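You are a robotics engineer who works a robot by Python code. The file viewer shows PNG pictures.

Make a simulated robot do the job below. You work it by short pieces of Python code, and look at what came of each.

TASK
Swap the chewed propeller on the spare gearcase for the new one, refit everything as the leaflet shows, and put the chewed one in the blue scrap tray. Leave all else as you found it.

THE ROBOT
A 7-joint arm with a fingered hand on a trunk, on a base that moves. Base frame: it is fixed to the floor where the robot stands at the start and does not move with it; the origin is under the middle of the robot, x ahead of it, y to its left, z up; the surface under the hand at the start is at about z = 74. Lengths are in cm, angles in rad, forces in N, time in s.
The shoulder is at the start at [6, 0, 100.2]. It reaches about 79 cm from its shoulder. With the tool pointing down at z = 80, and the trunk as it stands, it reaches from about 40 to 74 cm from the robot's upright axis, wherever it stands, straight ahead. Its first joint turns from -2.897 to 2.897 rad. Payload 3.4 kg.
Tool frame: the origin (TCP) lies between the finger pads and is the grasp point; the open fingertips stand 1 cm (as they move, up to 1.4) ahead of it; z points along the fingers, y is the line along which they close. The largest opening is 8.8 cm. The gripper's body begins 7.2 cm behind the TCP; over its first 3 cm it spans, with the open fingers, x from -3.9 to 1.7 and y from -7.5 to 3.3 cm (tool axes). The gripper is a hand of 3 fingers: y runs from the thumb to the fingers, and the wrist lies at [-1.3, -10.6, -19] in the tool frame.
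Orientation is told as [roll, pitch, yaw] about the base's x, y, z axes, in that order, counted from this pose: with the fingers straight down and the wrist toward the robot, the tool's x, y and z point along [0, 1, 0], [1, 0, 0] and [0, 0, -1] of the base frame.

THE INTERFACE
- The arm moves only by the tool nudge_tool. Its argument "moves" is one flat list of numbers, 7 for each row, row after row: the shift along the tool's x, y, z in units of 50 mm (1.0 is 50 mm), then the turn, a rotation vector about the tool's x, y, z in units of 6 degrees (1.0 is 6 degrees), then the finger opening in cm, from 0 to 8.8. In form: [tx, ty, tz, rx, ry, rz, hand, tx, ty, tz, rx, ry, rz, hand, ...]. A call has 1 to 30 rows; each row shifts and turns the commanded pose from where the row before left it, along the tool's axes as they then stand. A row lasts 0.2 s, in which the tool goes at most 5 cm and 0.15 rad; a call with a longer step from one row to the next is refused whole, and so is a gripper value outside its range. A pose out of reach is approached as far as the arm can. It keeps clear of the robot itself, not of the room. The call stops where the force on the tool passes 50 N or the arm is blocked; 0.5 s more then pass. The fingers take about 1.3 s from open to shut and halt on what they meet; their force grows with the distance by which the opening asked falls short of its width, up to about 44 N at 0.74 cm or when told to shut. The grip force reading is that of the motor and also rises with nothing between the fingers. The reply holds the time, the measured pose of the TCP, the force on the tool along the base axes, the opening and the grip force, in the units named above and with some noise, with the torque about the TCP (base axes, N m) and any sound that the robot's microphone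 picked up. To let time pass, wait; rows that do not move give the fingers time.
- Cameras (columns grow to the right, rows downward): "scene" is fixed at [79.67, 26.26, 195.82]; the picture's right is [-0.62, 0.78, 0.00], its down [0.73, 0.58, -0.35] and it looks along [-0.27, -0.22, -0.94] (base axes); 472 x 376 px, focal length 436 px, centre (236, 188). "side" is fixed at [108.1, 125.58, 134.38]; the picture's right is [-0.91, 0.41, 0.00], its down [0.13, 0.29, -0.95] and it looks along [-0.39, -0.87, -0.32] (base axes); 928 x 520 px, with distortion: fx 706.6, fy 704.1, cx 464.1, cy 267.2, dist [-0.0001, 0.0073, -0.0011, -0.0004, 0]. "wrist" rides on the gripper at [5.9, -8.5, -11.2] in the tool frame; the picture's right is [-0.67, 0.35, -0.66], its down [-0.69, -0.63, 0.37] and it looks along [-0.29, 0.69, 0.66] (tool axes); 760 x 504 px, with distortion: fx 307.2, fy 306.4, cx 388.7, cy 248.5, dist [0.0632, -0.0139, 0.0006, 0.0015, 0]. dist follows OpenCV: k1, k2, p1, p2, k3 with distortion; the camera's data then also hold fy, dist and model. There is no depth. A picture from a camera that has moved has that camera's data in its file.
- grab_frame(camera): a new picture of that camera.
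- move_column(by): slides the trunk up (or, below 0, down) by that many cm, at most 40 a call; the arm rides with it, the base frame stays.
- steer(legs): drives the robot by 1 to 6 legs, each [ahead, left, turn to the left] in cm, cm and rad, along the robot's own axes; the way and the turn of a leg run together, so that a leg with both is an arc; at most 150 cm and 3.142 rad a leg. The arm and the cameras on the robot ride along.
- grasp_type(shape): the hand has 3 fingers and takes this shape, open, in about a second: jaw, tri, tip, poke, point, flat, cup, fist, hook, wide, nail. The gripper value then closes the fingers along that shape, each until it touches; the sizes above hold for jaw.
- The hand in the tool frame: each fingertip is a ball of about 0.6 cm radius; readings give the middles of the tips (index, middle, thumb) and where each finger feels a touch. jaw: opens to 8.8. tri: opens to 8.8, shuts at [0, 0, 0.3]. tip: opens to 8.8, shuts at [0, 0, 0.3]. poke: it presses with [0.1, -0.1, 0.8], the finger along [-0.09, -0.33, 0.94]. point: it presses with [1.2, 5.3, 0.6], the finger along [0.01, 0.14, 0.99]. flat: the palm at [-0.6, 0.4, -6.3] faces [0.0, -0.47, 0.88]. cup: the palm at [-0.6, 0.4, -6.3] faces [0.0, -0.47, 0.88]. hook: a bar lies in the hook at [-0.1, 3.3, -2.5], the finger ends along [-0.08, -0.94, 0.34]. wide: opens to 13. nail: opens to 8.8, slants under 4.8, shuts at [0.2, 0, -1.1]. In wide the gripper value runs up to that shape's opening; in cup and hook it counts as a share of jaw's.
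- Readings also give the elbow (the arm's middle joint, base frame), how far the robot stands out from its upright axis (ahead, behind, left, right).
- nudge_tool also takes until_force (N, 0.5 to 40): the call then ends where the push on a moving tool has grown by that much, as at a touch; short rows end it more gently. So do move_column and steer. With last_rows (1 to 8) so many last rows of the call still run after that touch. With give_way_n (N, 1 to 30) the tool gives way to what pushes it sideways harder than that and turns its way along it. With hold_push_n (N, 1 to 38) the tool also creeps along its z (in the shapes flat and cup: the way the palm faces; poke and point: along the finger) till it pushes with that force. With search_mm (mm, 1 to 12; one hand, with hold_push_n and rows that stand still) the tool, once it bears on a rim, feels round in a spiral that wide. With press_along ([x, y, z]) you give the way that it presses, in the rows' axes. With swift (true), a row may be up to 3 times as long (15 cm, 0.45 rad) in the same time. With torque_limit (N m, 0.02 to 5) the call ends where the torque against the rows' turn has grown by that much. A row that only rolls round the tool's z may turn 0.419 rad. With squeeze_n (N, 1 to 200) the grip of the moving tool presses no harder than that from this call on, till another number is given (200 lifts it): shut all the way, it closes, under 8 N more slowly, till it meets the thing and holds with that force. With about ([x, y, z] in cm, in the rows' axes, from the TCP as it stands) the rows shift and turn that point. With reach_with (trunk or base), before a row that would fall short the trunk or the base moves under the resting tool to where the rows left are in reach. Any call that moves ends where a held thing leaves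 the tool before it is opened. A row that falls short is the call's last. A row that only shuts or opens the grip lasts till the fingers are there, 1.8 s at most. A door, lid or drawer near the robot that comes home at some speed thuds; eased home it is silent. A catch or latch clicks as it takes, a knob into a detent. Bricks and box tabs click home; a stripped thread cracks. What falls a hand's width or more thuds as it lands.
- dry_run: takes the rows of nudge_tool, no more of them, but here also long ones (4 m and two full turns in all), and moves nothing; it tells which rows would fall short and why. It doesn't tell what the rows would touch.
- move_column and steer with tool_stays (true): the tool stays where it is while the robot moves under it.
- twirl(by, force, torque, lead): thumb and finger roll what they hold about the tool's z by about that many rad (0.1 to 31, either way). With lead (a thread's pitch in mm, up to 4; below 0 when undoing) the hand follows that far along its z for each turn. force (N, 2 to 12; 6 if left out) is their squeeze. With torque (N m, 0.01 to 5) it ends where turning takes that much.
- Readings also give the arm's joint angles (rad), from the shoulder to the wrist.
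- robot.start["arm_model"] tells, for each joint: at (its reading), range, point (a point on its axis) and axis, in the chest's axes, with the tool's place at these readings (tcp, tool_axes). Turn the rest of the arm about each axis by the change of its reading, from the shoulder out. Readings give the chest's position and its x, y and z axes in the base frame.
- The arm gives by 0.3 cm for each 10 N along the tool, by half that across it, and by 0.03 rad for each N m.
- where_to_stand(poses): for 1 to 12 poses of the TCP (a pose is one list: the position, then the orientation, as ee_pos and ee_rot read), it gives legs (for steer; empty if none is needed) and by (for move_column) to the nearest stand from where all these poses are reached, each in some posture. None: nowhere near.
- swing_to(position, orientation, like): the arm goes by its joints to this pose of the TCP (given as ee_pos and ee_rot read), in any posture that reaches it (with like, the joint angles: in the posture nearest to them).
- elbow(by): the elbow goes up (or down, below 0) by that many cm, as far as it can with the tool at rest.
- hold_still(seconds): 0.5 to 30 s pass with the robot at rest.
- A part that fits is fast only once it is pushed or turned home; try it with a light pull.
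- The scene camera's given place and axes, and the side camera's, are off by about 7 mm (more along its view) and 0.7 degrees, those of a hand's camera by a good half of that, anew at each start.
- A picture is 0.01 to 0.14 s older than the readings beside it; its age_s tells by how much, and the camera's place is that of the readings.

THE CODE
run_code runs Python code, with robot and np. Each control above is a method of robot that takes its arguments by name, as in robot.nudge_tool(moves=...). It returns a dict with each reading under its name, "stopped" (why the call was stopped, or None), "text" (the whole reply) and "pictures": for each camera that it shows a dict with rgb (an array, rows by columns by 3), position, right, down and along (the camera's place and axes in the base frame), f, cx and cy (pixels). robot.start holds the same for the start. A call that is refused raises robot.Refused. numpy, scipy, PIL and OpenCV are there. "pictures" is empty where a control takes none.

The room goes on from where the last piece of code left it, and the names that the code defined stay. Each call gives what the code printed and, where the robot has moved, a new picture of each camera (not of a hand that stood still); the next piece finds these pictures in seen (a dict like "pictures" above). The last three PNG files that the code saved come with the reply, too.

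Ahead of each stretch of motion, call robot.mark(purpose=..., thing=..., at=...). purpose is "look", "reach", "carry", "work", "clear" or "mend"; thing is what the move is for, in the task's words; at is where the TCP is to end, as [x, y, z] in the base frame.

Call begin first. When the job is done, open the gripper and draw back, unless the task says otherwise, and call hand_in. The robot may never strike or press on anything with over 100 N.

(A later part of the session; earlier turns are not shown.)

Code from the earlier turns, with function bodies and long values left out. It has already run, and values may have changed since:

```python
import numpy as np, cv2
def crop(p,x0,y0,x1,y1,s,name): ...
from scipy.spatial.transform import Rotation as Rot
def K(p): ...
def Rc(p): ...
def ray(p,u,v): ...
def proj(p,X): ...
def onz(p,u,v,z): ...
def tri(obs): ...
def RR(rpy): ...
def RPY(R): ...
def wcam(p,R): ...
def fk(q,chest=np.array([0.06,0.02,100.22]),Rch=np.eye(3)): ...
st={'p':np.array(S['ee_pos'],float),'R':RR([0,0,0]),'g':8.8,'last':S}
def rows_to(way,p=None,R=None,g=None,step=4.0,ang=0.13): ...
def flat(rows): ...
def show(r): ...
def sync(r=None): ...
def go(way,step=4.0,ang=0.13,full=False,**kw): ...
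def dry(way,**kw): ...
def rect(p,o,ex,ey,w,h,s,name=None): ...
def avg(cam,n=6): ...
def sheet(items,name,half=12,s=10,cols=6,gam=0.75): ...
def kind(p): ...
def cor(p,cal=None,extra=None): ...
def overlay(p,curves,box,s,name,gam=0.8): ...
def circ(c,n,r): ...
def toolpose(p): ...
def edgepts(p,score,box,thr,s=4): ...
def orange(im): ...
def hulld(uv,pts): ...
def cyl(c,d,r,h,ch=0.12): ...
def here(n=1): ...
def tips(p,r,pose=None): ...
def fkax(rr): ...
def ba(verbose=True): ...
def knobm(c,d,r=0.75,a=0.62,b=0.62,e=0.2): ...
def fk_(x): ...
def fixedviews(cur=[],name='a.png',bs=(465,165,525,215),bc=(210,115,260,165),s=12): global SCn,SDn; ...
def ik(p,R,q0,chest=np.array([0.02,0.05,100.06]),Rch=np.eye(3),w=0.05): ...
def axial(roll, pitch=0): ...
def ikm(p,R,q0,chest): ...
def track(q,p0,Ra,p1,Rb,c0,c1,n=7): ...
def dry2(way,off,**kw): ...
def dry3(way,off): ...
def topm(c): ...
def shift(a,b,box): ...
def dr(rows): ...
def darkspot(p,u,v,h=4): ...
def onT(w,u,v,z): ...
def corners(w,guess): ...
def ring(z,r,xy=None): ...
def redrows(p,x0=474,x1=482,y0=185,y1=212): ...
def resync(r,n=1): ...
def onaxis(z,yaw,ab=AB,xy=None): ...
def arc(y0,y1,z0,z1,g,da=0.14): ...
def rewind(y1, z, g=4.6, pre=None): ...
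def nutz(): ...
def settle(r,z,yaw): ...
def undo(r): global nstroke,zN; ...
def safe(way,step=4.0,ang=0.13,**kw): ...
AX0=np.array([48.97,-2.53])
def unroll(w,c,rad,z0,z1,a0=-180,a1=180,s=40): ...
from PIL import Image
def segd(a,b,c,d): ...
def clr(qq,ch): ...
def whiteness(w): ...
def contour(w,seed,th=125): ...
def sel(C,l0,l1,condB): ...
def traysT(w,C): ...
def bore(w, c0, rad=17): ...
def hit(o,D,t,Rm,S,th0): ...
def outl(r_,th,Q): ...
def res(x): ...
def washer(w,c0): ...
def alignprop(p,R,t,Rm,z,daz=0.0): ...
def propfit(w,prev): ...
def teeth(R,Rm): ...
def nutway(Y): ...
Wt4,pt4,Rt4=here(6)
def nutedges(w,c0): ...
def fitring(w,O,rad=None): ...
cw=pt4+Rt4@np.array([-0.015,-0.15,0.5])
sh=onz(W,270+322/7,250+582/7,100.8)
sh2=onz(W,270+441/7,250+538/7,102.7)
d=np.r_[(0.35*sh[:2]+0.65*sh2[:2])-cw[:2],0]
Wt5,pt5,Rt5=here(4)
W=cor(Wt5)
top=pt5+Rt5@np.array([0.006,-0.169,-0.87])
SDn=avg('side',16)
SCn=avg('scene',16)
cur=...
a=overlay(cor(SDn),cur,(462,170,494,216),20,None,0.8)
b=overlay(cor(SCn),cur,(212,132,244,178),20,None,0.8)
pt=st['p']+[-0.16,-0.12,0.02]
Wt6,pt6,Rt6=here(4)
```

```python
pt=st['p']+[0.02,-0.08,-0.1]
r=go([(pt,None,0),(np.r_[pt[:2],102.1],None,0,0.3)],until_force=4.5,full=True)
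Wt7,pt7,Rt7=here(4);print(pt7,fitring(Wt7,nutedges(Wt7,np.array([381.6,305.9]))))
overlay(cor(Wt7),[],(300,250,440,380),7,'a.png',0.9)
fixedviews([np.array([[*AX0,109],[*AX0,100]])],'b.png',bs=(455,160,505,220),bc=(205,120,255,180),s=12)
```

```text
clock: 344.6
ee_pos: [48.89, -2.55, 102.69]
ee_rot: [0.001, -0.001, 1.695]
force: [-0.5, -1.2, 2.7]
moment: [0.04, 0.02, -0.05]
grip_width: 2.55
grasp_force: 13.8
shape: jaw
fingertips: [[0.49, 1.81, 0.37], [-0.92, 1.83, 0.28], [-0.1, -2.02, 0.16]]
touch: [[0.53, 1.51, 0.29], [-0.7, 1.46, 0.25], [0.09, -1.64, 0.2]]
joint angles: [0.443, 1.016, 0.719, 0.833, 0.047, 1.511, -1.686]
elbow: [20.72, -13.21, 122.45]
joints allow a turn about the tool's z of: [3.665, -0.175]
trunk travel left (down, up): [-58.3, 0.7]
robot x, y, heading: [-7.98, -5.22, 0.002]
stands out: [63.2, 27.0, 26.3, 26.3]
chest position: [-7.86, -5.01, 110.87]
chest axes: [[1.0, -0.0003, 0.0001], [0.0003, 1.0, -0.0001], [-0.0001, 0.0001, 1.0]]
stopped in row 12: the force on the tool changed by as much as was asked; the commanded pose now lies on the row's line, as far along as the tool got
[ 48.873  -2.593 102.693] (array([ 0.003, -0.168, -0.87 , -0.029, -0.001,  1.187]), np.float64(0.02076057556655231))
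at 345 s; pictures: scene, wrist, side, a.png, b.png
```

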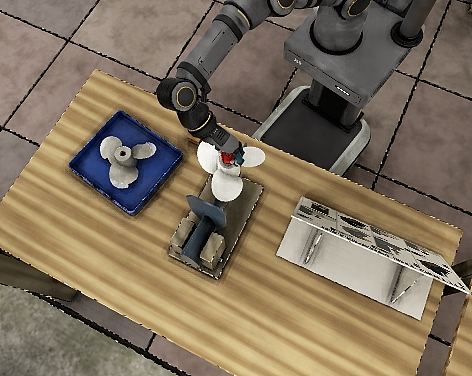

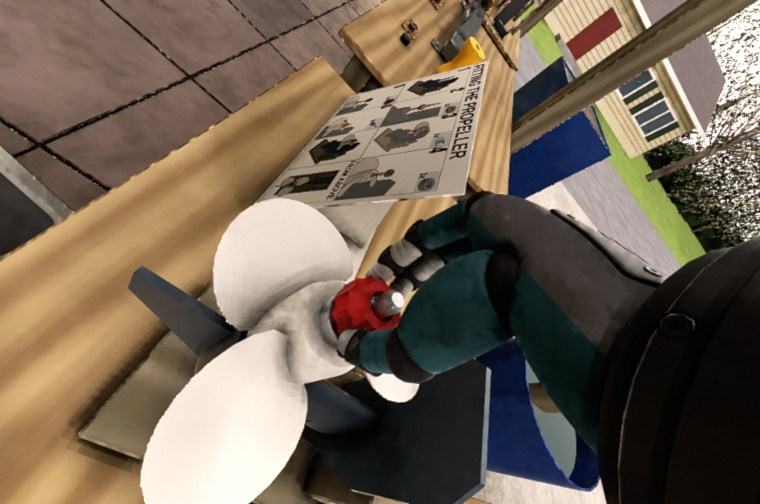

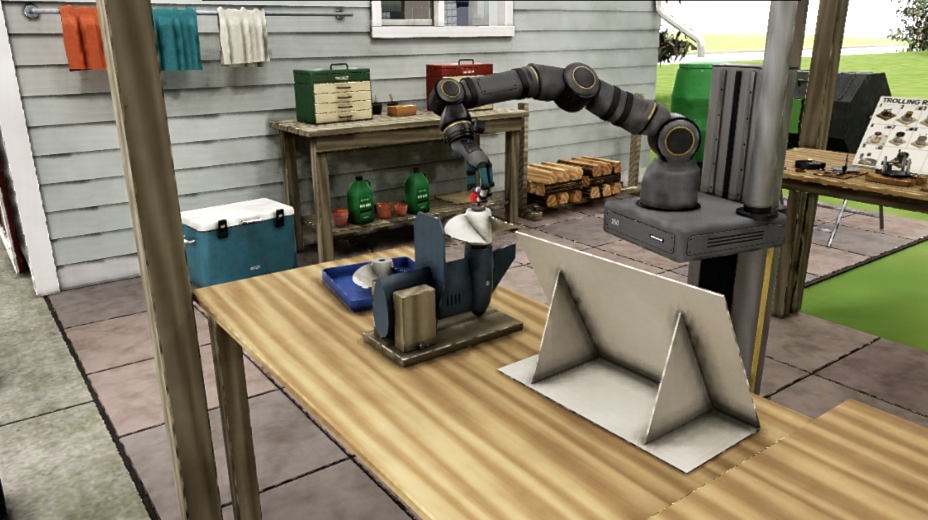

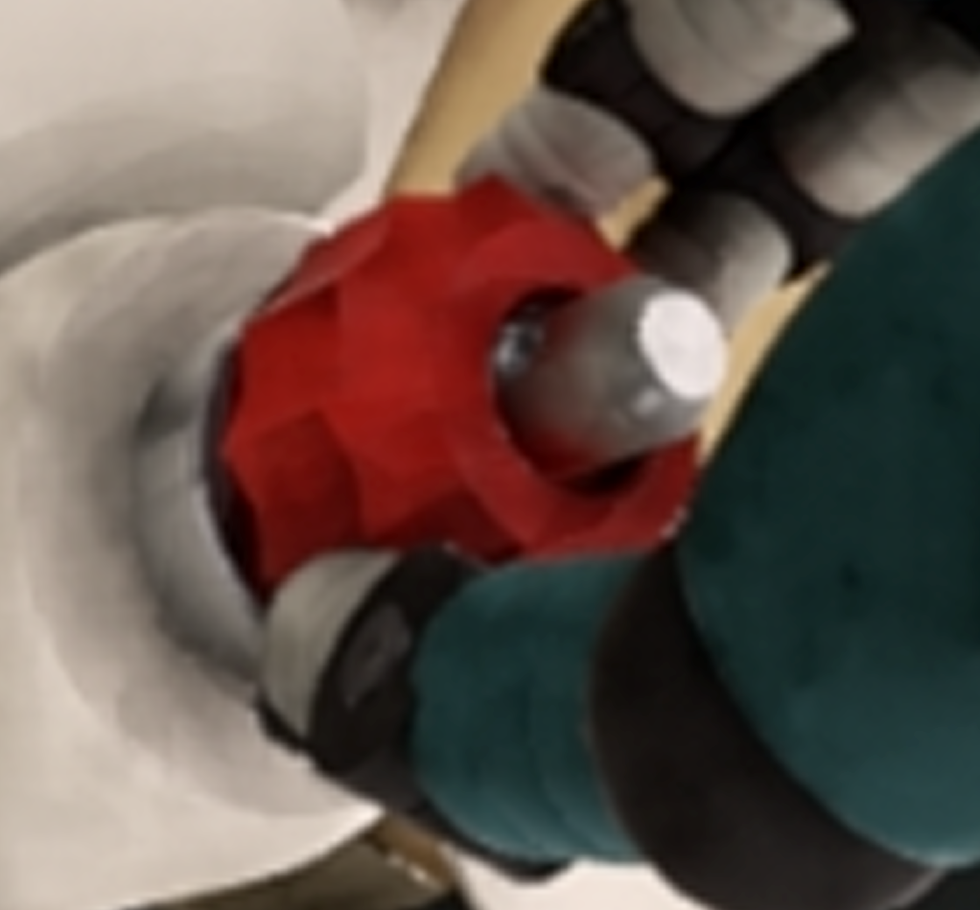

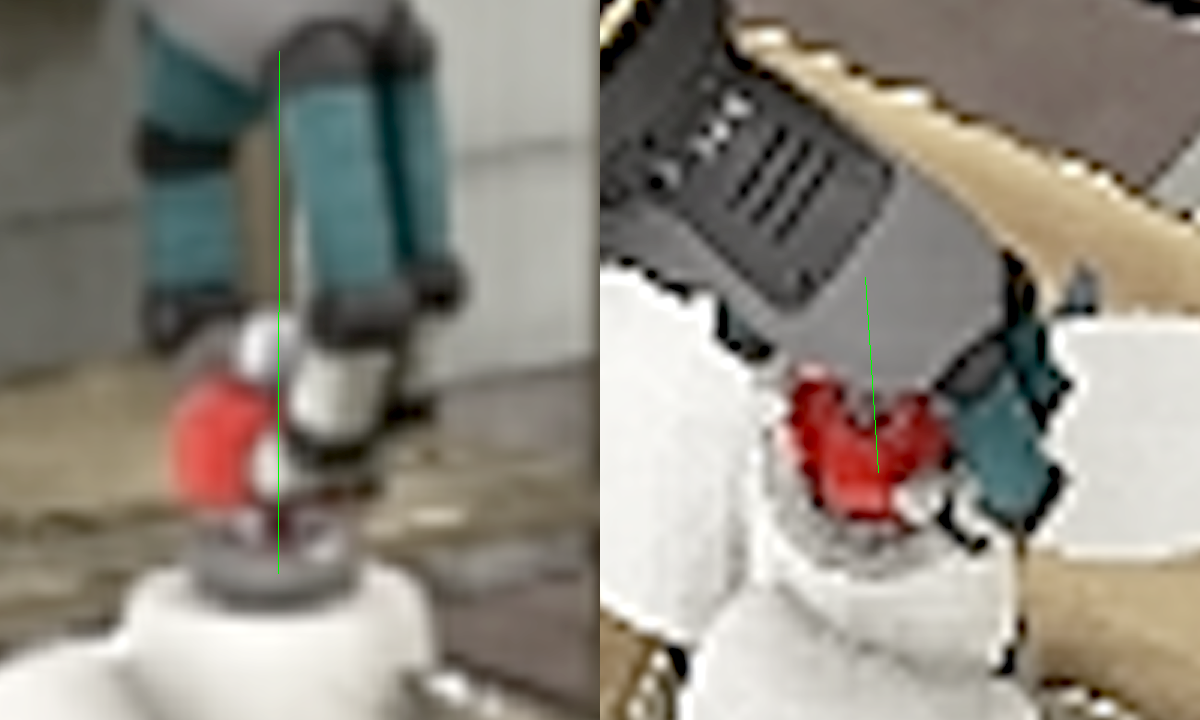

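```python
robot.mark(purpose='work',thing='red nut',at=[48.9,-2.55,101.85])
print('rise before',nutz())
n=24;da=0.143
rows=[[0,0,0,0,0,da/np.radians(6),0]]*n
print(dr(rows))
r=robot.nudge_tool(moves=flat(rows),about=[0,-0.16,0],hold_push_n=3,torque_limit=0.25);print(r['text']);sync(r)
Wt8,pt8,Rt8=here(4);print(pt8,'rise',nutz())
overlay(cor(Wt8),[],(300,250,440,380),7,'a.png',0.9)
fixedviews([np.array([[*AX0,109],[*AX0,100]])],'b.png',bs=(455,160,505,220),bc=(205,120,255,180),s=12)
```

```text
rise before 0.7604099999999985
every row is in reach
clock: 350.3
ee_pos: [48.94, -2.54, 102.51]
ee_rot: [0.006, 0.0, -1.732]
force: [0.5, 3.0, 2.3]
moment: [0.04, 0.01, 0.02]
grip_width: 2.59
grasp_force: 14.2
shape: jaw
fingertips: [[0.52, 1.72, 0.4], [-0.85, 1.76, 0.29], [0.05, -2.05, 0.16]]
touch: [[0.44, 1.31, 0.27], [-0.76, 1.34, 0.26], [0.09, -1.74, 0.14]]
joint angles: [-0.51, 0.908, -0.532, 0.958, -0.206, 1.541, 1.88]
elbow: [18.51, 4.61, 124.63]
joints allow a turn about the tool's z of: [0.349, -3.665]
trunk travel left (down, up): [-58.3, 0.7]
robot x, y, heading: [-7.98, -5.22, 0.002]
stands out: [66.2, 27.0, 26.3, 26.3]
chest position: [-7.81, -4.91, 111.03]
chest axes: [[1.0, -0.0003, 0.0002], [0.0003, 1.0, -0.0011], [-0.0002, 0.0011, 1.0]]
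[ 49.066  -2.767 102.521] rise 0.7263299999999993
at 350 s; pictures: scene, wrist, side, a.png, b.png
```

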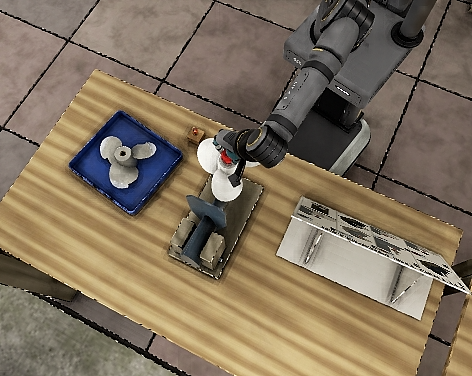

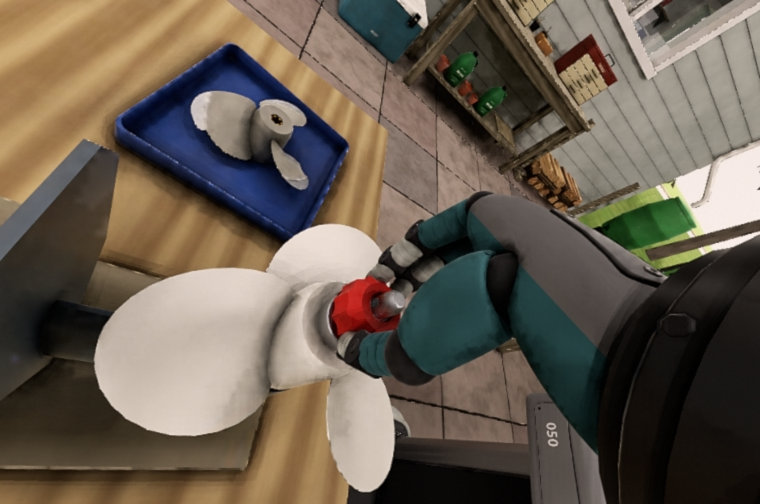

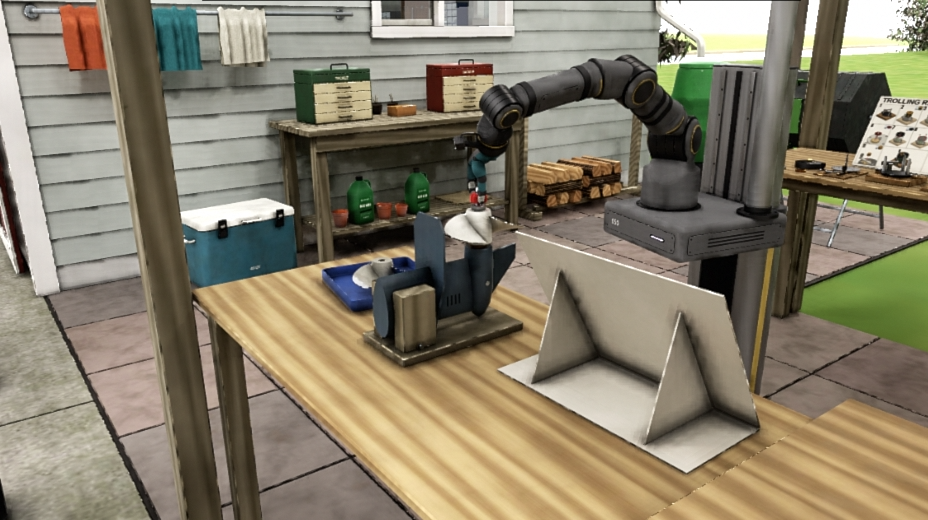

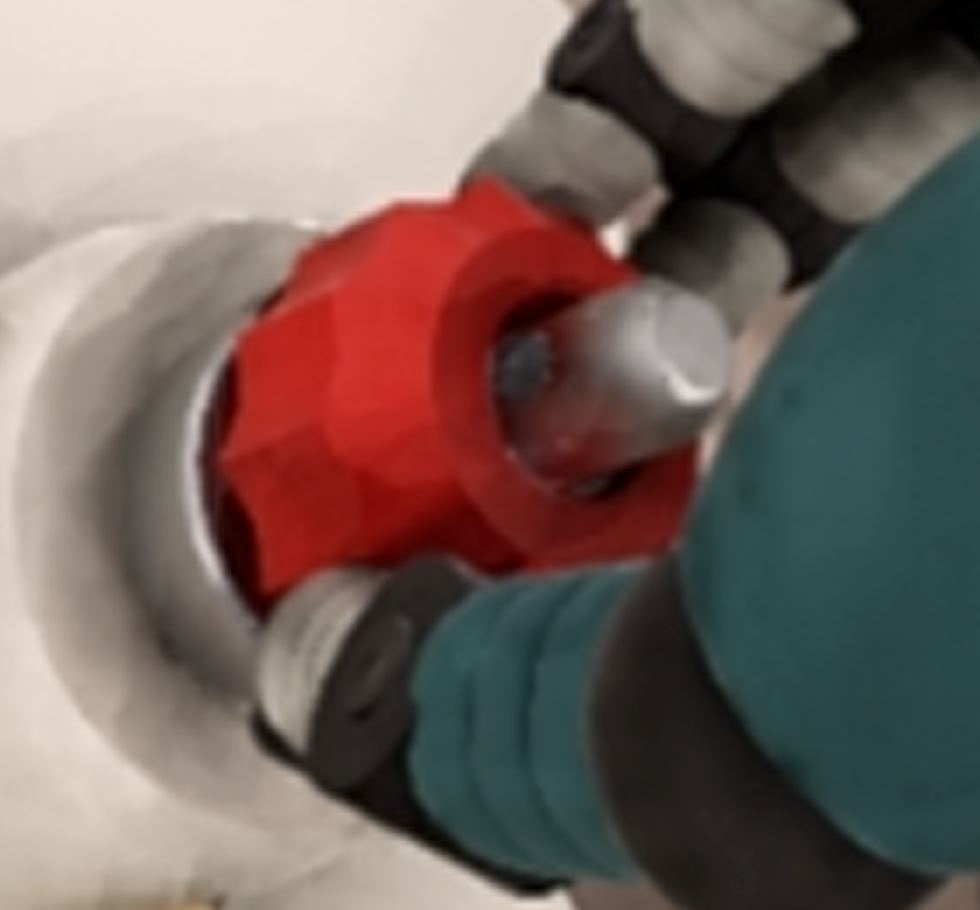

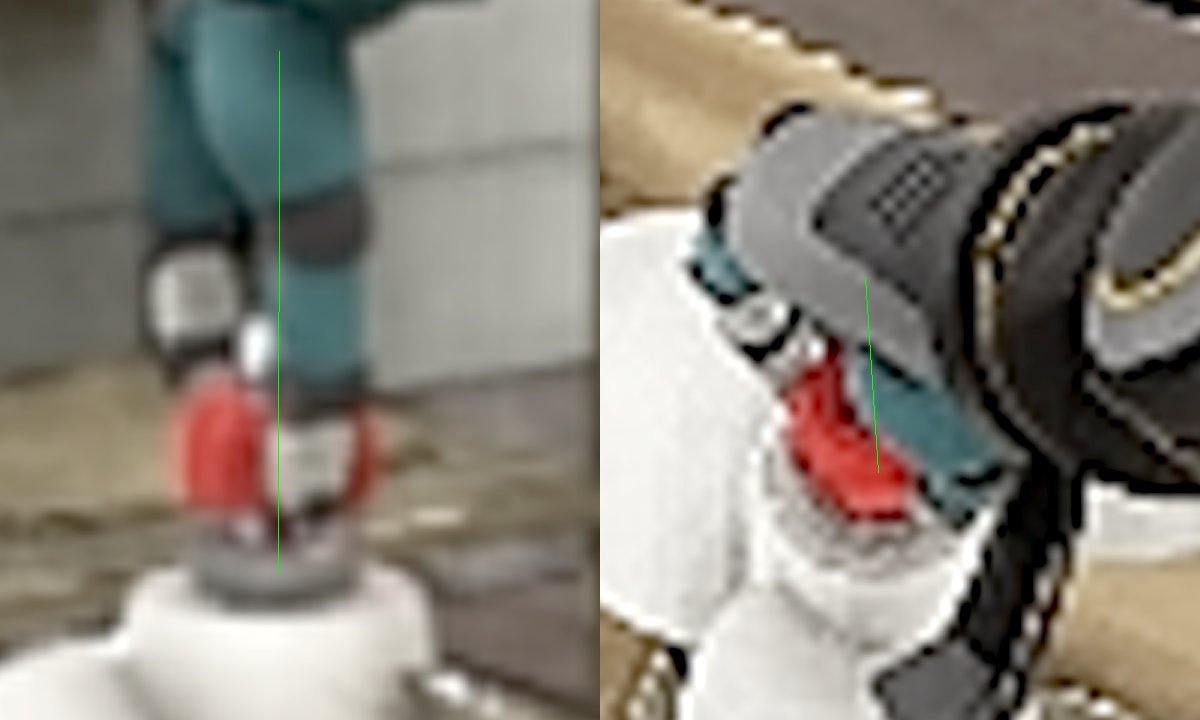

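```python
AXn=np.array([48.99,-2.55]);ABn=(-0.1,-0.07)
def nutstroke(zg,Y=1.7,n=24,tl=0.25,sq=14,push=3):
    resync(st['last'] if st.get('last') else r,3)
    y0=RPY(st['R'])[2];k=int(np.ceil(abs(Y-y0)/0.41));da=(Y-y0)/k;g=4.6
    rows=[[0,0,0,0,0,0,g]]
    mid=(onaxis(zg,y0,ABn,AXn)+onaxis(zg,Y,ABn,AXn))/2
    r1,p,R,_=rows_to([(mid,[0,0,y0],g)],g=g);rows+=r1
    rows+=[[0,0,0,0,0,-da/np.radians(6),g]]*k
    r2_,p,R,_=rows_to([(onaxis(zg,Y,ABn,AXn),[0,0,Y],g)],p=p,R=RR([0,0,Y]),g=g);rows+=r2_
    rows+=[[0,0,0,0,0,0,0]]
    a=robot.nudge_tool(moves=flat(rows),squeeze_n=sq);st.update(p=p,R=R,g=0,last=a);show(a)
    if a['stopped'] or not 2.2<a['grip_width']<3.2: return a
    b=robot.nudge_tool(moves=flat([[0,0,0,0,0,0.143/np.radians(6),0]]*n),about=[ABn[0],ABn[1],0],hold_push_n=push,torque_limit=tl);sync(b);st['last']=b;show(b)
    print('   rise',round(nutz(),3));return b
st['last']=r
for zg in [102.45,102.38]:
    r=nutstroke(zg)
    if r['stopped']: break
Wt9,pt9,Rt9=here(4);print(pt9)
overlay(cor(Wt9),[],(300,250,440,380),7,'a.png',0.9)
fixedviews([np.array([[*AX0,109],[*AX0,100]])],'b.png',bs=(455,160,505,220),bc=(205,120,255,180),s=12)
```

```text
{'stopped': None, 'clock': 356.6, 'ee_pos': [48.8, -2.48, 102.26], 'ee_rot': [0.008, 0.001, 1.702], 'force': [-1.9, 1.1, -0.2], 'moment': [0.0, -0.01, 0.04], 'grip_width': 2.66, 'grasp_force': 14.3, 'joint angles': [0.435, 1.012, 0.688, 0.836, 0.07, 1.513, -1.7]}
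{'stopped': None, 'clock': 362.1, 'ee_pos': [49.16, -2.78, 102.06], 'ee_rot': [0.001, -0.001, -1.725], 'force': [3.1, 2.9, 2.8], 'moment': [0.04, -0.04, 0.03], 'grip_width': 2.38, 'grasp_force': 14.1, 'joint angles': [-0.525, 0.93, -0.579, 0.948, -0.166, 1.536, 1.855]}
   rise 0.484
{'stopped': None, 'clock': 368.4, 'ee_pos': [48.63, -2.39, 102.22], 'ee_rot': [0.01, 0.0, 1.693], 'force': [-1.0, -0.6, 0.1], 'moment': [-0.02, -0.03, 0.01], 'grip_width': 2.71, 'grasp_force': 10.0, 'joint angles': [0.421, 0.995, 0.641, 0.853, 0.113, 1.503, -1.712]}
{'stopped': None, 'clock': 373.9, 'ee_pos': [49.16, -2.56, 101.89], 'ee_rot': [0.0, 0.002, -1.737], 'force': [8.3, 0.3, 2.4], 'moment': [0.01, -0.05, 0.01], 'grip_width': 2.64, 'grasp_force': 14.0, 'joint angles': [-0.543, 0.942, -0.621, 0.948, -0.126, 1.538, 1.85]}
   rise 0.424
[ 49.266  -2.687 101.967]
at 374 s; pictures: scene, wrist, side, a.png, b.png
```

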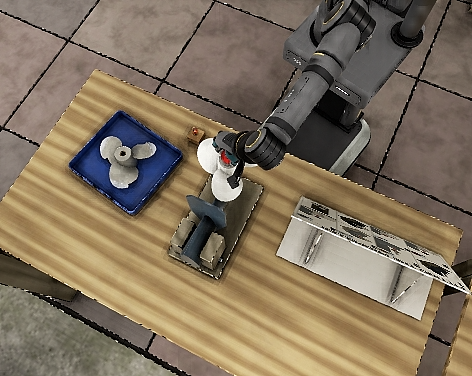

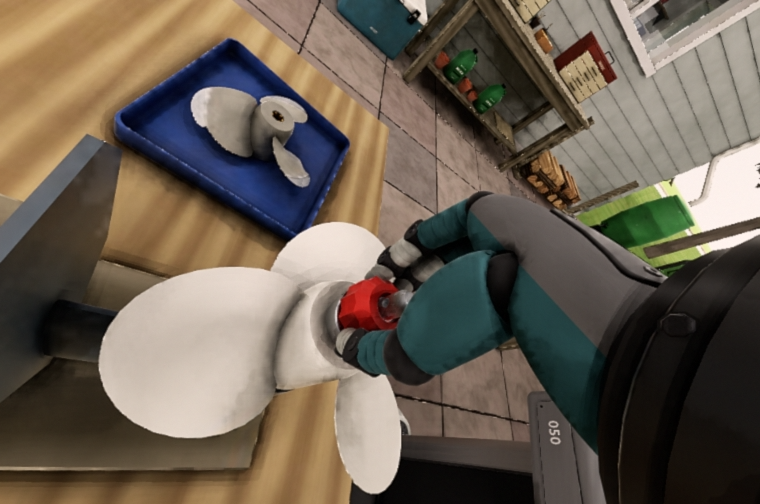

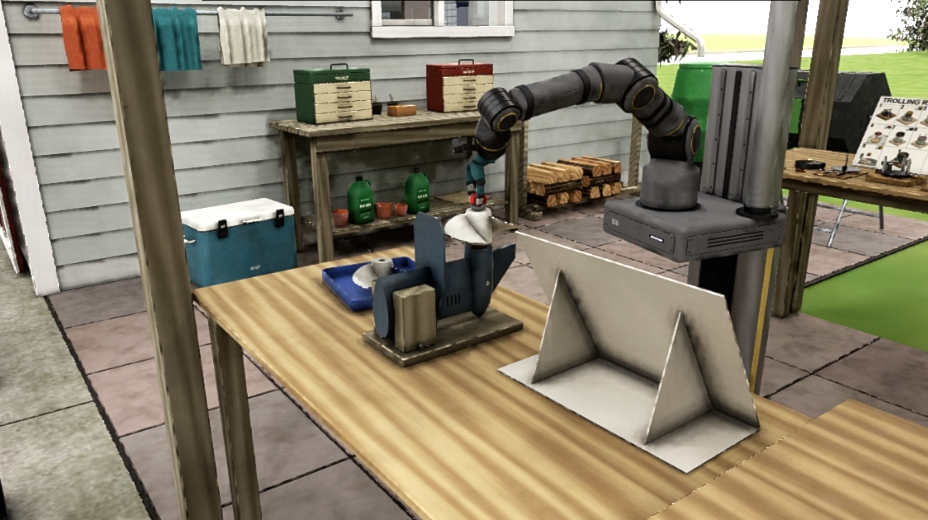

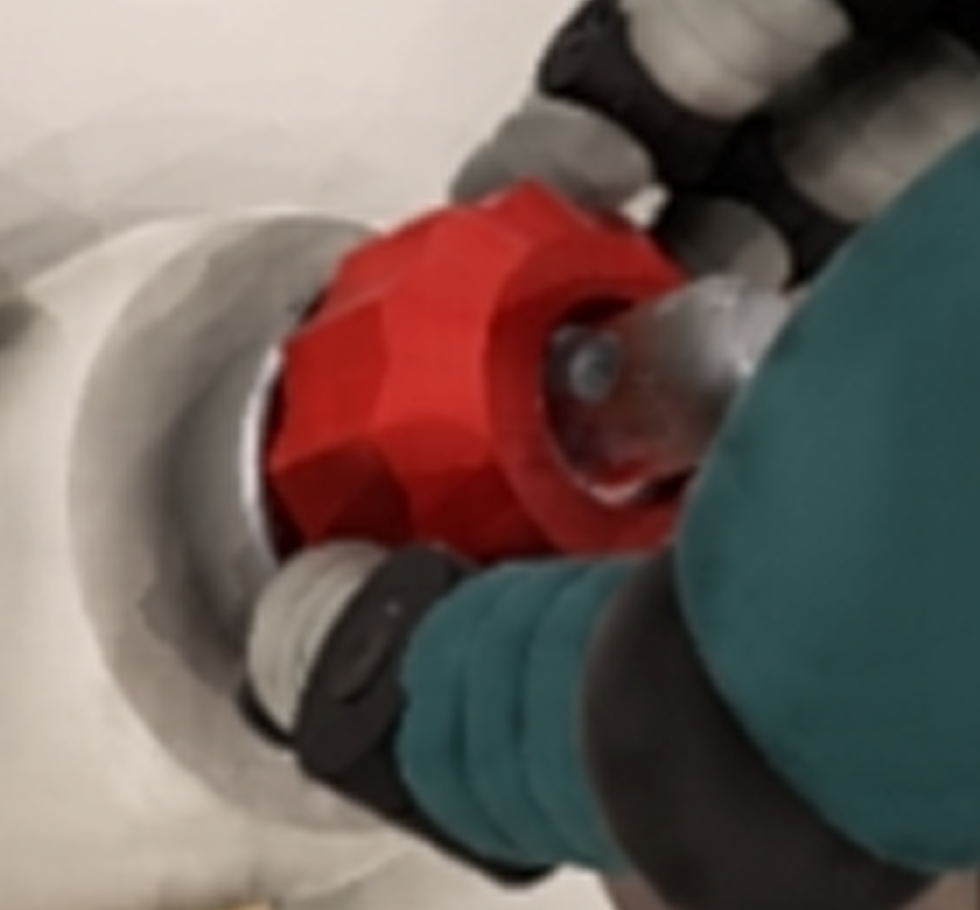

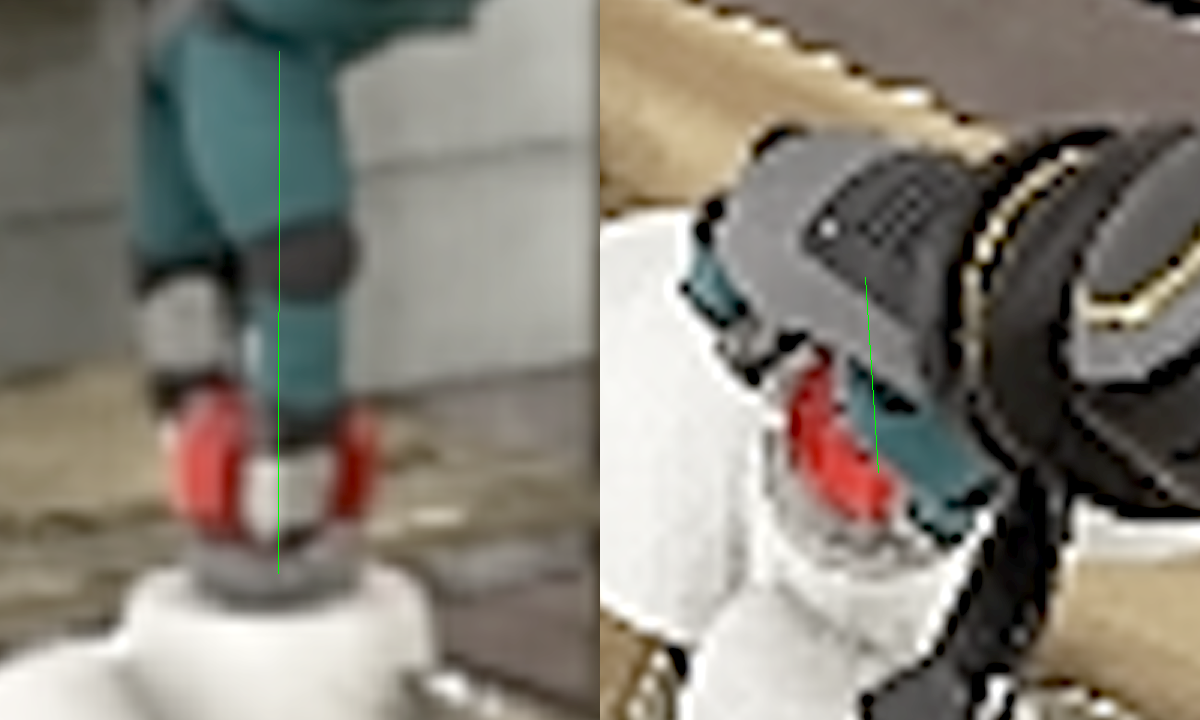

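```python
def nutstroke(zg,Y=1.7,n=24,tl=0.25,sq=14,dz=0.09,da_=0.143):
    g=4.6
    a=robot.nudge_tool(moves=[0,0,0,0,0,0,g],squeeze_n=sq);st['g']=g
    w,p,R=resync(a,3);rise=nutz()
    y0=RPY(st['R'])[2];k=int(np.ceil(abs(Y-y0)/0.41));da=(Y-y0)/k
    mid=(onaxis(zg,y0,ABn,AXn)+onaxis(zg,Y,ABn,AXn))/2
    rows,p,R,_=rows_to([(mid,[0,0,y0],g)],g=g)
    rows+=[[0,0,0,0,0,-da/np.radians(6),g]]*k
    r2_,p,R,_=rows_to([(onaxis(zg,Y,ABn,AXn),[0,0,Y],g)],p=p,R=RR([0,0,Y]),g=g);rows+=r2_
    rows+=[[0,0,0,0,0,0,0]]
    a=robot.nudge_tool(moves=flat(rows));st.update(p=p,R=R,g=0,last=a);print('rise open',round(rise,3));show(a)
    if a['stopped'] or not 2.2<a['grip_width']<3.2: return a
    b=robot.nudge_tool(moves=flat([[0,0,dz/n/5,0,0,da_/np.radians(6),0]]*n),about=[ABn[0],ABn[1],0],torque_limit=tl);sync(b);st['last']=b;show(b)
    print('   rise',round(nutz(),3));return b
for zg in [102.3,102.2]:
    r=nutstroke(zg)
    if r['stopped']: break
Wt9,pt9,Rt9=here(4);print(pt9)
overlay(cor(Wt9),[],(300,250,440,380),7,'a.png',0.9)
fixedviews([np.array([[*AX0,109],[*AX0,100]])],'b.png',bs=(455,160,505,220),bc=(205,120,255,180),s=12)
```

```text
rise open 0.388
{'stopped': None, 'clock': 380.6, 'ee_pos': [48.5, -2.36, 101.99], 'ee_rot': [0.013, -0.002, 1.709], 'force': [-0.7, 0.3, -0.3], 'moment': [-0.01, 0.01, -0.04], 'grip_width': 2.77, 'grasp_force': 11.9, 'joint angles': [0.407, 0.984, 0.602, 0.86, 0.147, 1.51, -1.733]}
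{'stopped': None, 'clock': 386.1, 'ee_pos': [49.27, -2.6, 101.99], 'ee_rot': [-0.003, 0.001, -1.718], 'force': [14.5, -2.6, 0.3], 'moment': [-0.01, -0.06, 0.02], 'grip_width': 2.44, 'grasp_force': 13.9, 'joint angles': [-0.552, 0.929, -0.621, 0.967, -0.136, 1.524, 1.838]}
   rise 0.424
rise open 0.268
{'stopped': None, 'clock': 392.7, 'ee_pos': [48.3, -2.28, 102.24], 'ee_rot': [0.015, 0.003, 1.697], 'force': [-2.0, 0.0, -0.4], 'moment': [-0.01, -0.03, -0.01], 'grip_width': 2.68, 'grasp_force': 10.5, 'joint angles': [0.407, 0.965, 0.59, 0.885, 0.159, 1.494, -1.728]}
{'stopped': None, 'clock': 398.2, 'ee_pos': [49.27, -2.76, 102.14], 'ee_rot': [-0.009, -0.006, -1.729], 'force': [18.9, -7.4, -0.2], 'moment': [-0.06, -0.05, 0.03], 'grip_width': 1.86, 'grasp_force': 14.1, 'joint angles': [-0.548, 0.941, -0.63, 0.944, -0.129, 1.546, 1.836]}
   rise -0.929
[ 49.331  -2.813 102.341]
at 398 s; pictures: scene, wrist, side, a.png, b.png
```

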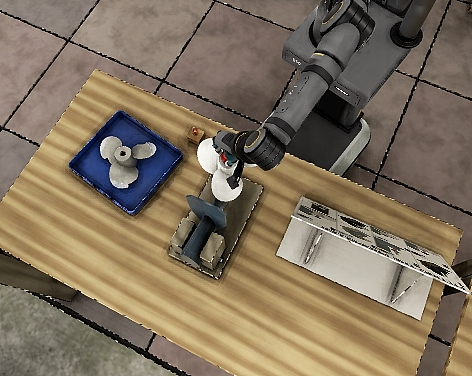

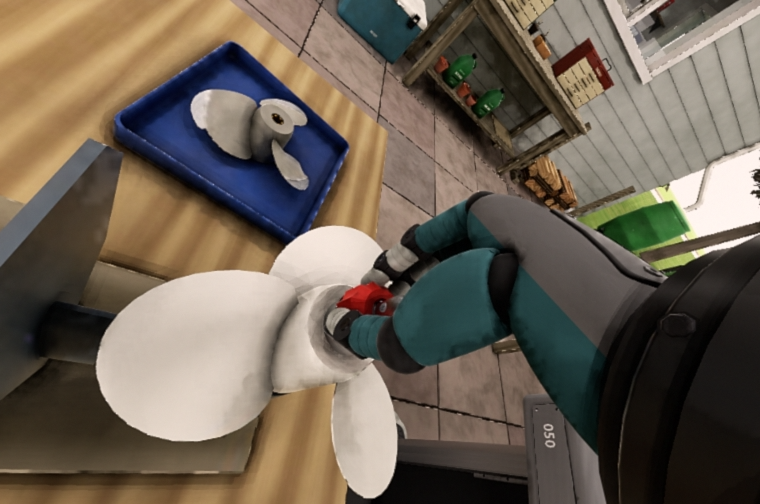

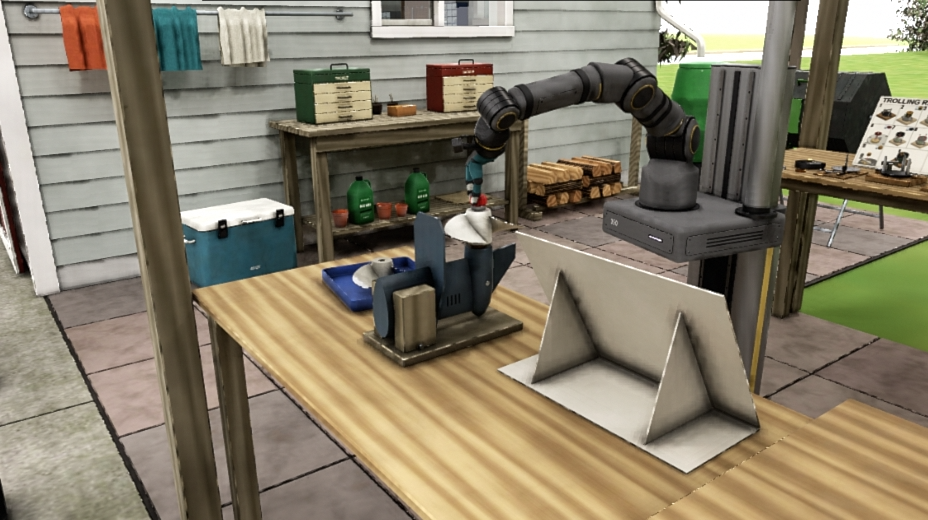

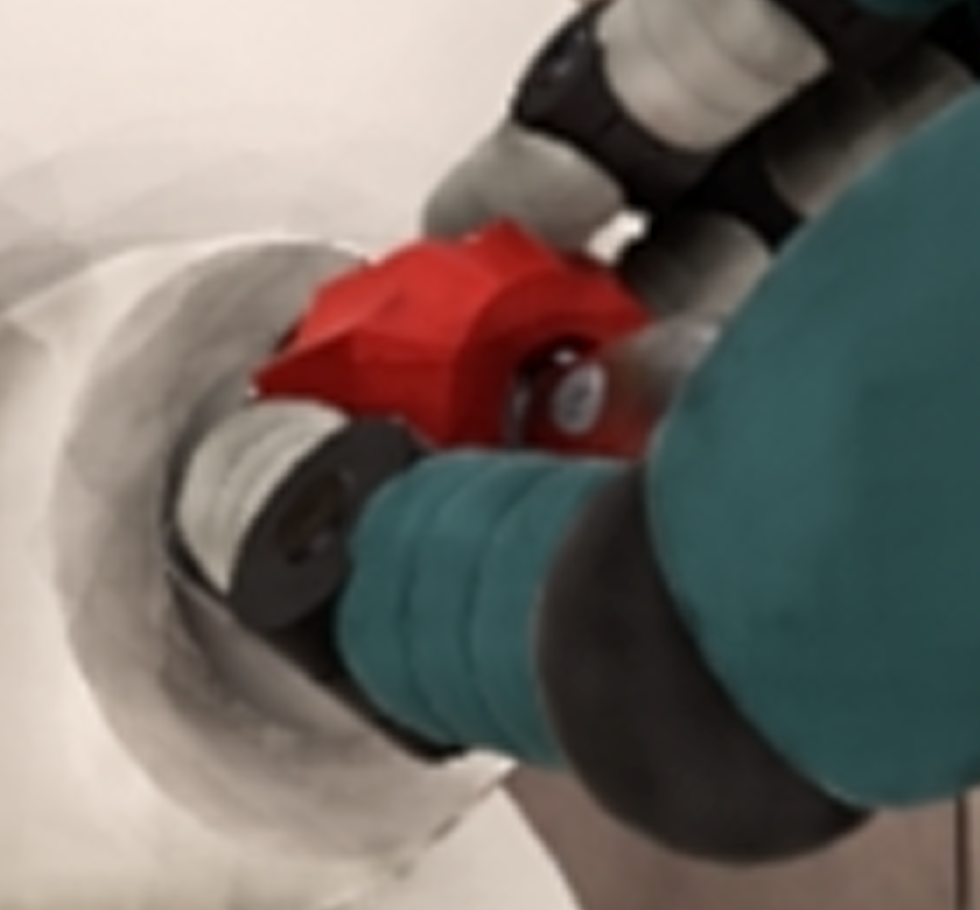

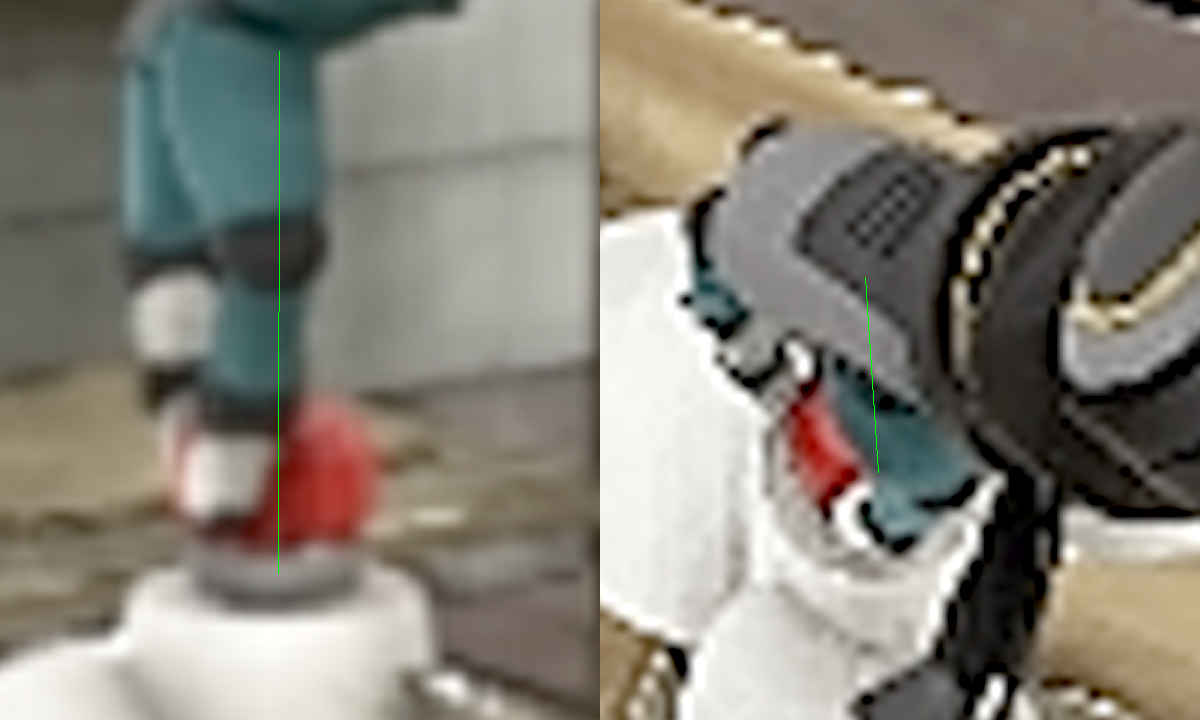

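```python
robot.mark(purpose='work',thing='red nut',at=[48.88,-2.5,101.95])
Rs=RR([0.015,0.003,1.697]);ps=np.array([48.33,-2.28,102.24]);ab=np.array([ABn[0],ABn[1],0])
Re=Rs@Rot.from_rotvec([0,0,24*0.143]).as_matrix();pe=ps+Rs@ab-Re@ab+Re@[0,0,0.09]
st.update(p=pe,R=Re);print(pe,RPY(Re))
def rew(zg,Y=1.7,g=4.8):
    y0=RPY(st['R'])[2];k=int(np.ceil(abs(Y-y0)/0.41));da=(Y-y0)/k
    mid=(onaxis(zg,y0,ABn,AXn)+onaxis(zg,Y,ABn,AXn))/2
    rows,p,R,_=rows_to([(mid,[0,0,y0],g)],g=g);rows=[[0,0,0,0,0,0,g]]+rows
    rows+=[[0,0,0,0,0,-da/np.radians(6),g]]*k
    r2_,p,R,_=rows_to([(onaxis(zg,Y,ABn,AXn),[0,0,Y],g)],p=p,R=RR([0,0,Y]),g=g);rows+=r2_
    a=robot.nudge_tool(moves=flat(rows));st.update(p=p,R=R,g=g,last=a);show(a);return a
ABn=(-0.15,-0.05)
r=rew(102.05)
Wt10,pt10,Rt10=here(4);print(pt10,st['p'],'rise',nutz())
overlay(cor(Wt10),[ring(104.45,0.35,AXn),ring(102.85,1.17,AXn),ring(99.8,2.38,AXn)],(300,250,440,380),7,'a.png',0.9)
fixedviews([np.array([[*AX0,109],[*AX0,100]])],'b.png',bs=(455,160,505,220),bc=(205,120,255,180),s=12)
```

```text
[ 48.524  -2.423 102.148] [-0.014 -0.007 -1.735]
{'stopped': None, 'clock': 403.7, 'ee_pos': [48.99, -2.57, 102.06], 'ee_rot': [-0.002, 0.0, 1.702], 'force': [0.6, -0.4, -0.5], 'moment': [0.02, 0.02, 0.0], 'grip_width': 4.76, 'grasp_force': 0.1, 'joint angles': [0.419, 1.004, 0.641, 0.841, 0.112, 1.503, -1.726]}
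[ 49.007  -2.622 102.022] [ 48.835  -2.52  102.05 ] rise 0.19808999999999538
at 404 s; pictures: scene, wrist, side, a.png, b.png
```

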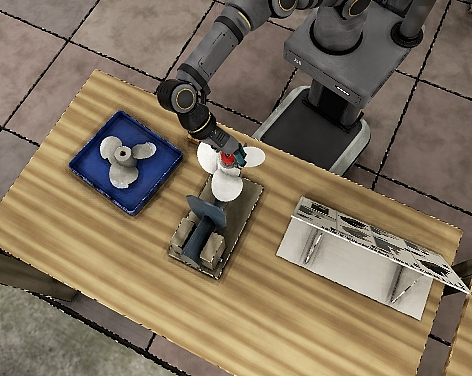

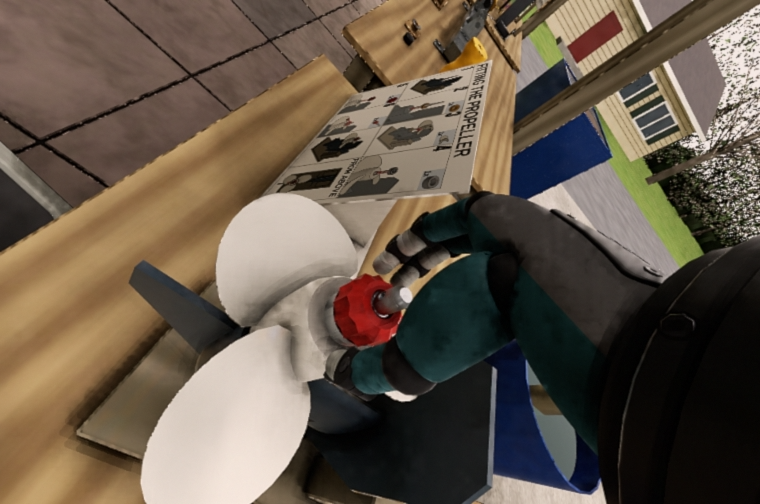

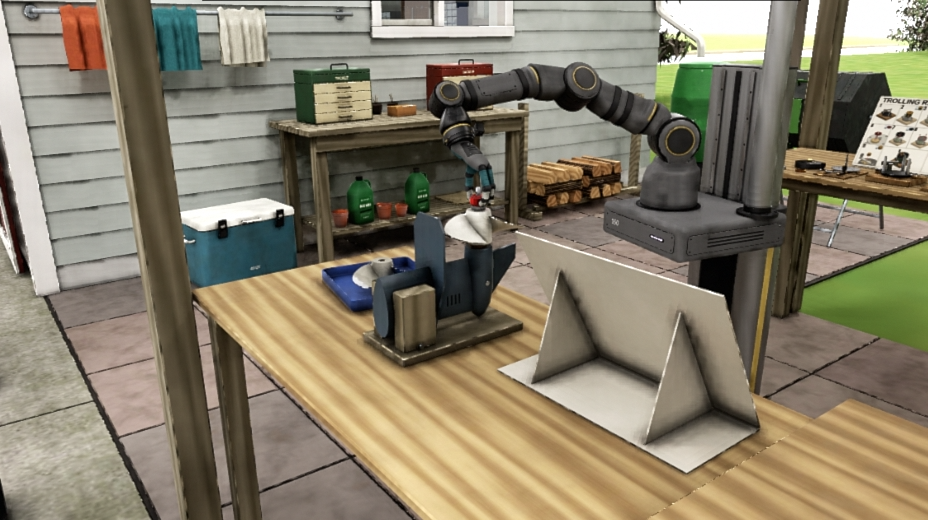

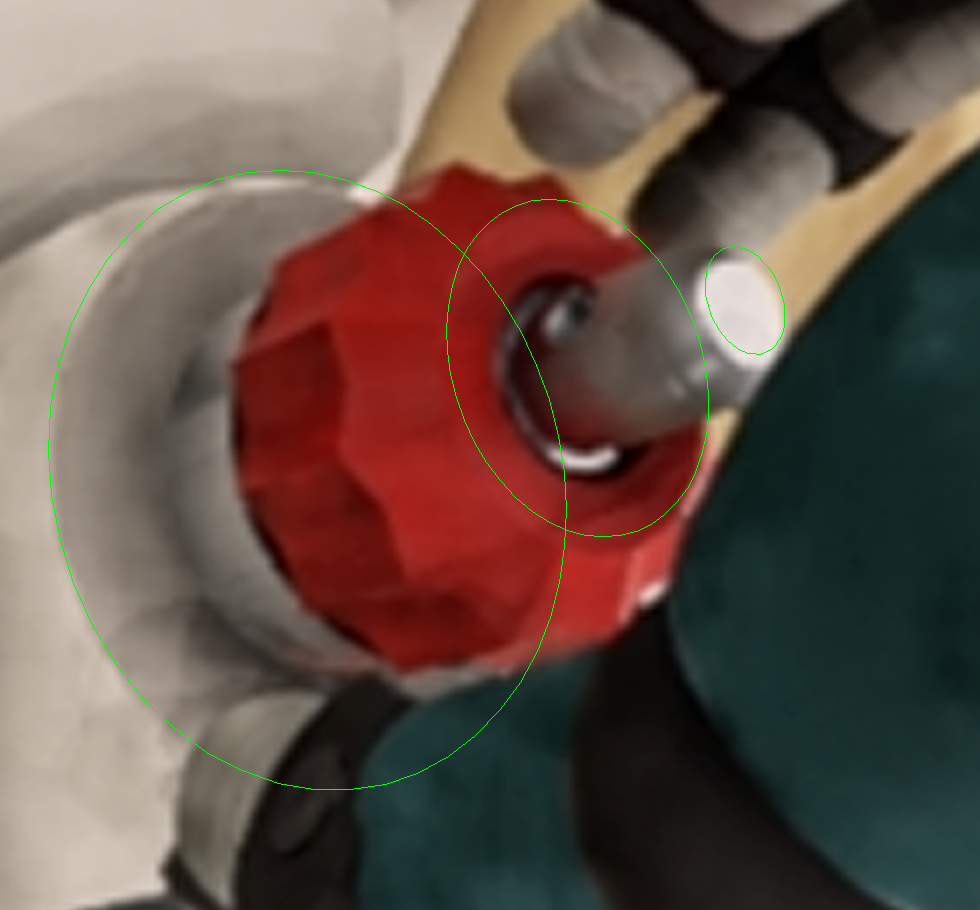

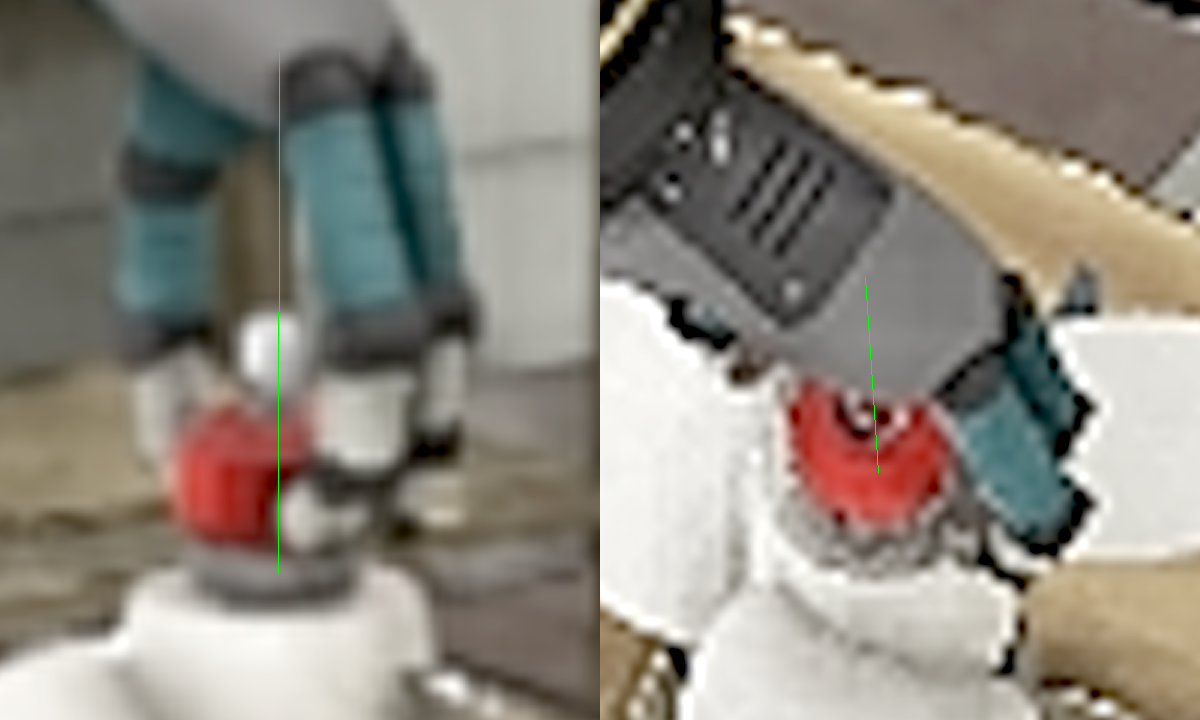

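```python
def turn(n=24,da_=0.143,dz=0.09,tl=0.25,sq=20,shift=None):
    rows=[]
    if shift is not None: rows,p,R,_=rows_to([(st['p']+shift,None,st['g'])]);st['p']=p
    a=robot.nudge_tool(moves=flat(rows+[[0,0,0,0,0,0,0]]),squeeze_n=sq);st['g']=0;show(a)
    b=robot.nudge_tool(moves=flat([[0,0,dz/n/5,0,0,da_/np.radians(6),0]]*n),about=[ABn[0],ABn[1],0],torque_limit=tl);st['last']=b;print(b['text'].split('\n')[-1]);show(b)
    ab=np.array([ABn[0],ABn[1],0]);ang=n*da_
    if b['stopped']: ang=RPY(st['R'])[2]-b['ee_rot'][2]
    Re=st['R']@Rot.from_rotvec([0,0,ang]).as_matrix();st['p']=st['p']+st['R']@ab-Re@ab+Re@[0,0,dz*ang/(n*da_)];st['R']=Re
    return b
st['p']=np.array([48.99,-2.59,102.04])
r=turn(shift=np.array([-0.14,0.07,0]))
print(nutz())
Wt11,pt11,Rt11=here(4)
overlay(cor(Wt11),[],(300,250,440,380),7,'a.png',0.9)
fixedviews([np.array([[*AX0,109],[*AX0,100]])],'b.png',bs=(455,160,505,220),bc=(205,120,255,180),s=12)
```

```text
{'stopped': None, 'clock': 405.7, 'ee_pos': [48.87, -2.44, 102.09], 'ee_rot': [-0.001, 0.0, 1.7], 'force': [-0.1, -0.4, 0.4], 'moment': [0.03, -0.01, -0.05], 'grip_width': 2.26, 'grasp_force': 20.1, 'joint angles': [0.424, 0.993, 0.642, 0.86, 0.113, 1.492, -1.726]}
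chest axes: [[1.0, -0.0003, -0.0004], [0.0003, 1.0, -0.0006], [0.0004, 0.0006, 1.0]]
{'stopped': None, 'clock': 411.1, 'ee_pos': [49.18, -2.41, 102.02], 'ee_rot': [0.001, -0.001, -1.728], 'force': [1.5, -2.0, -0.2], 'moment': [-0.02, -0.03, 0.01], 'grip_width': 2.15, 'grasp_force': 20.3, 'joint angles': [-0.553, 0.942, -0.63, 0.955, -0.126, 1.531, 1.845]}
0.25346999999999953
at 411 s; pictures: scene, wrist, side, a.png, b.png
```

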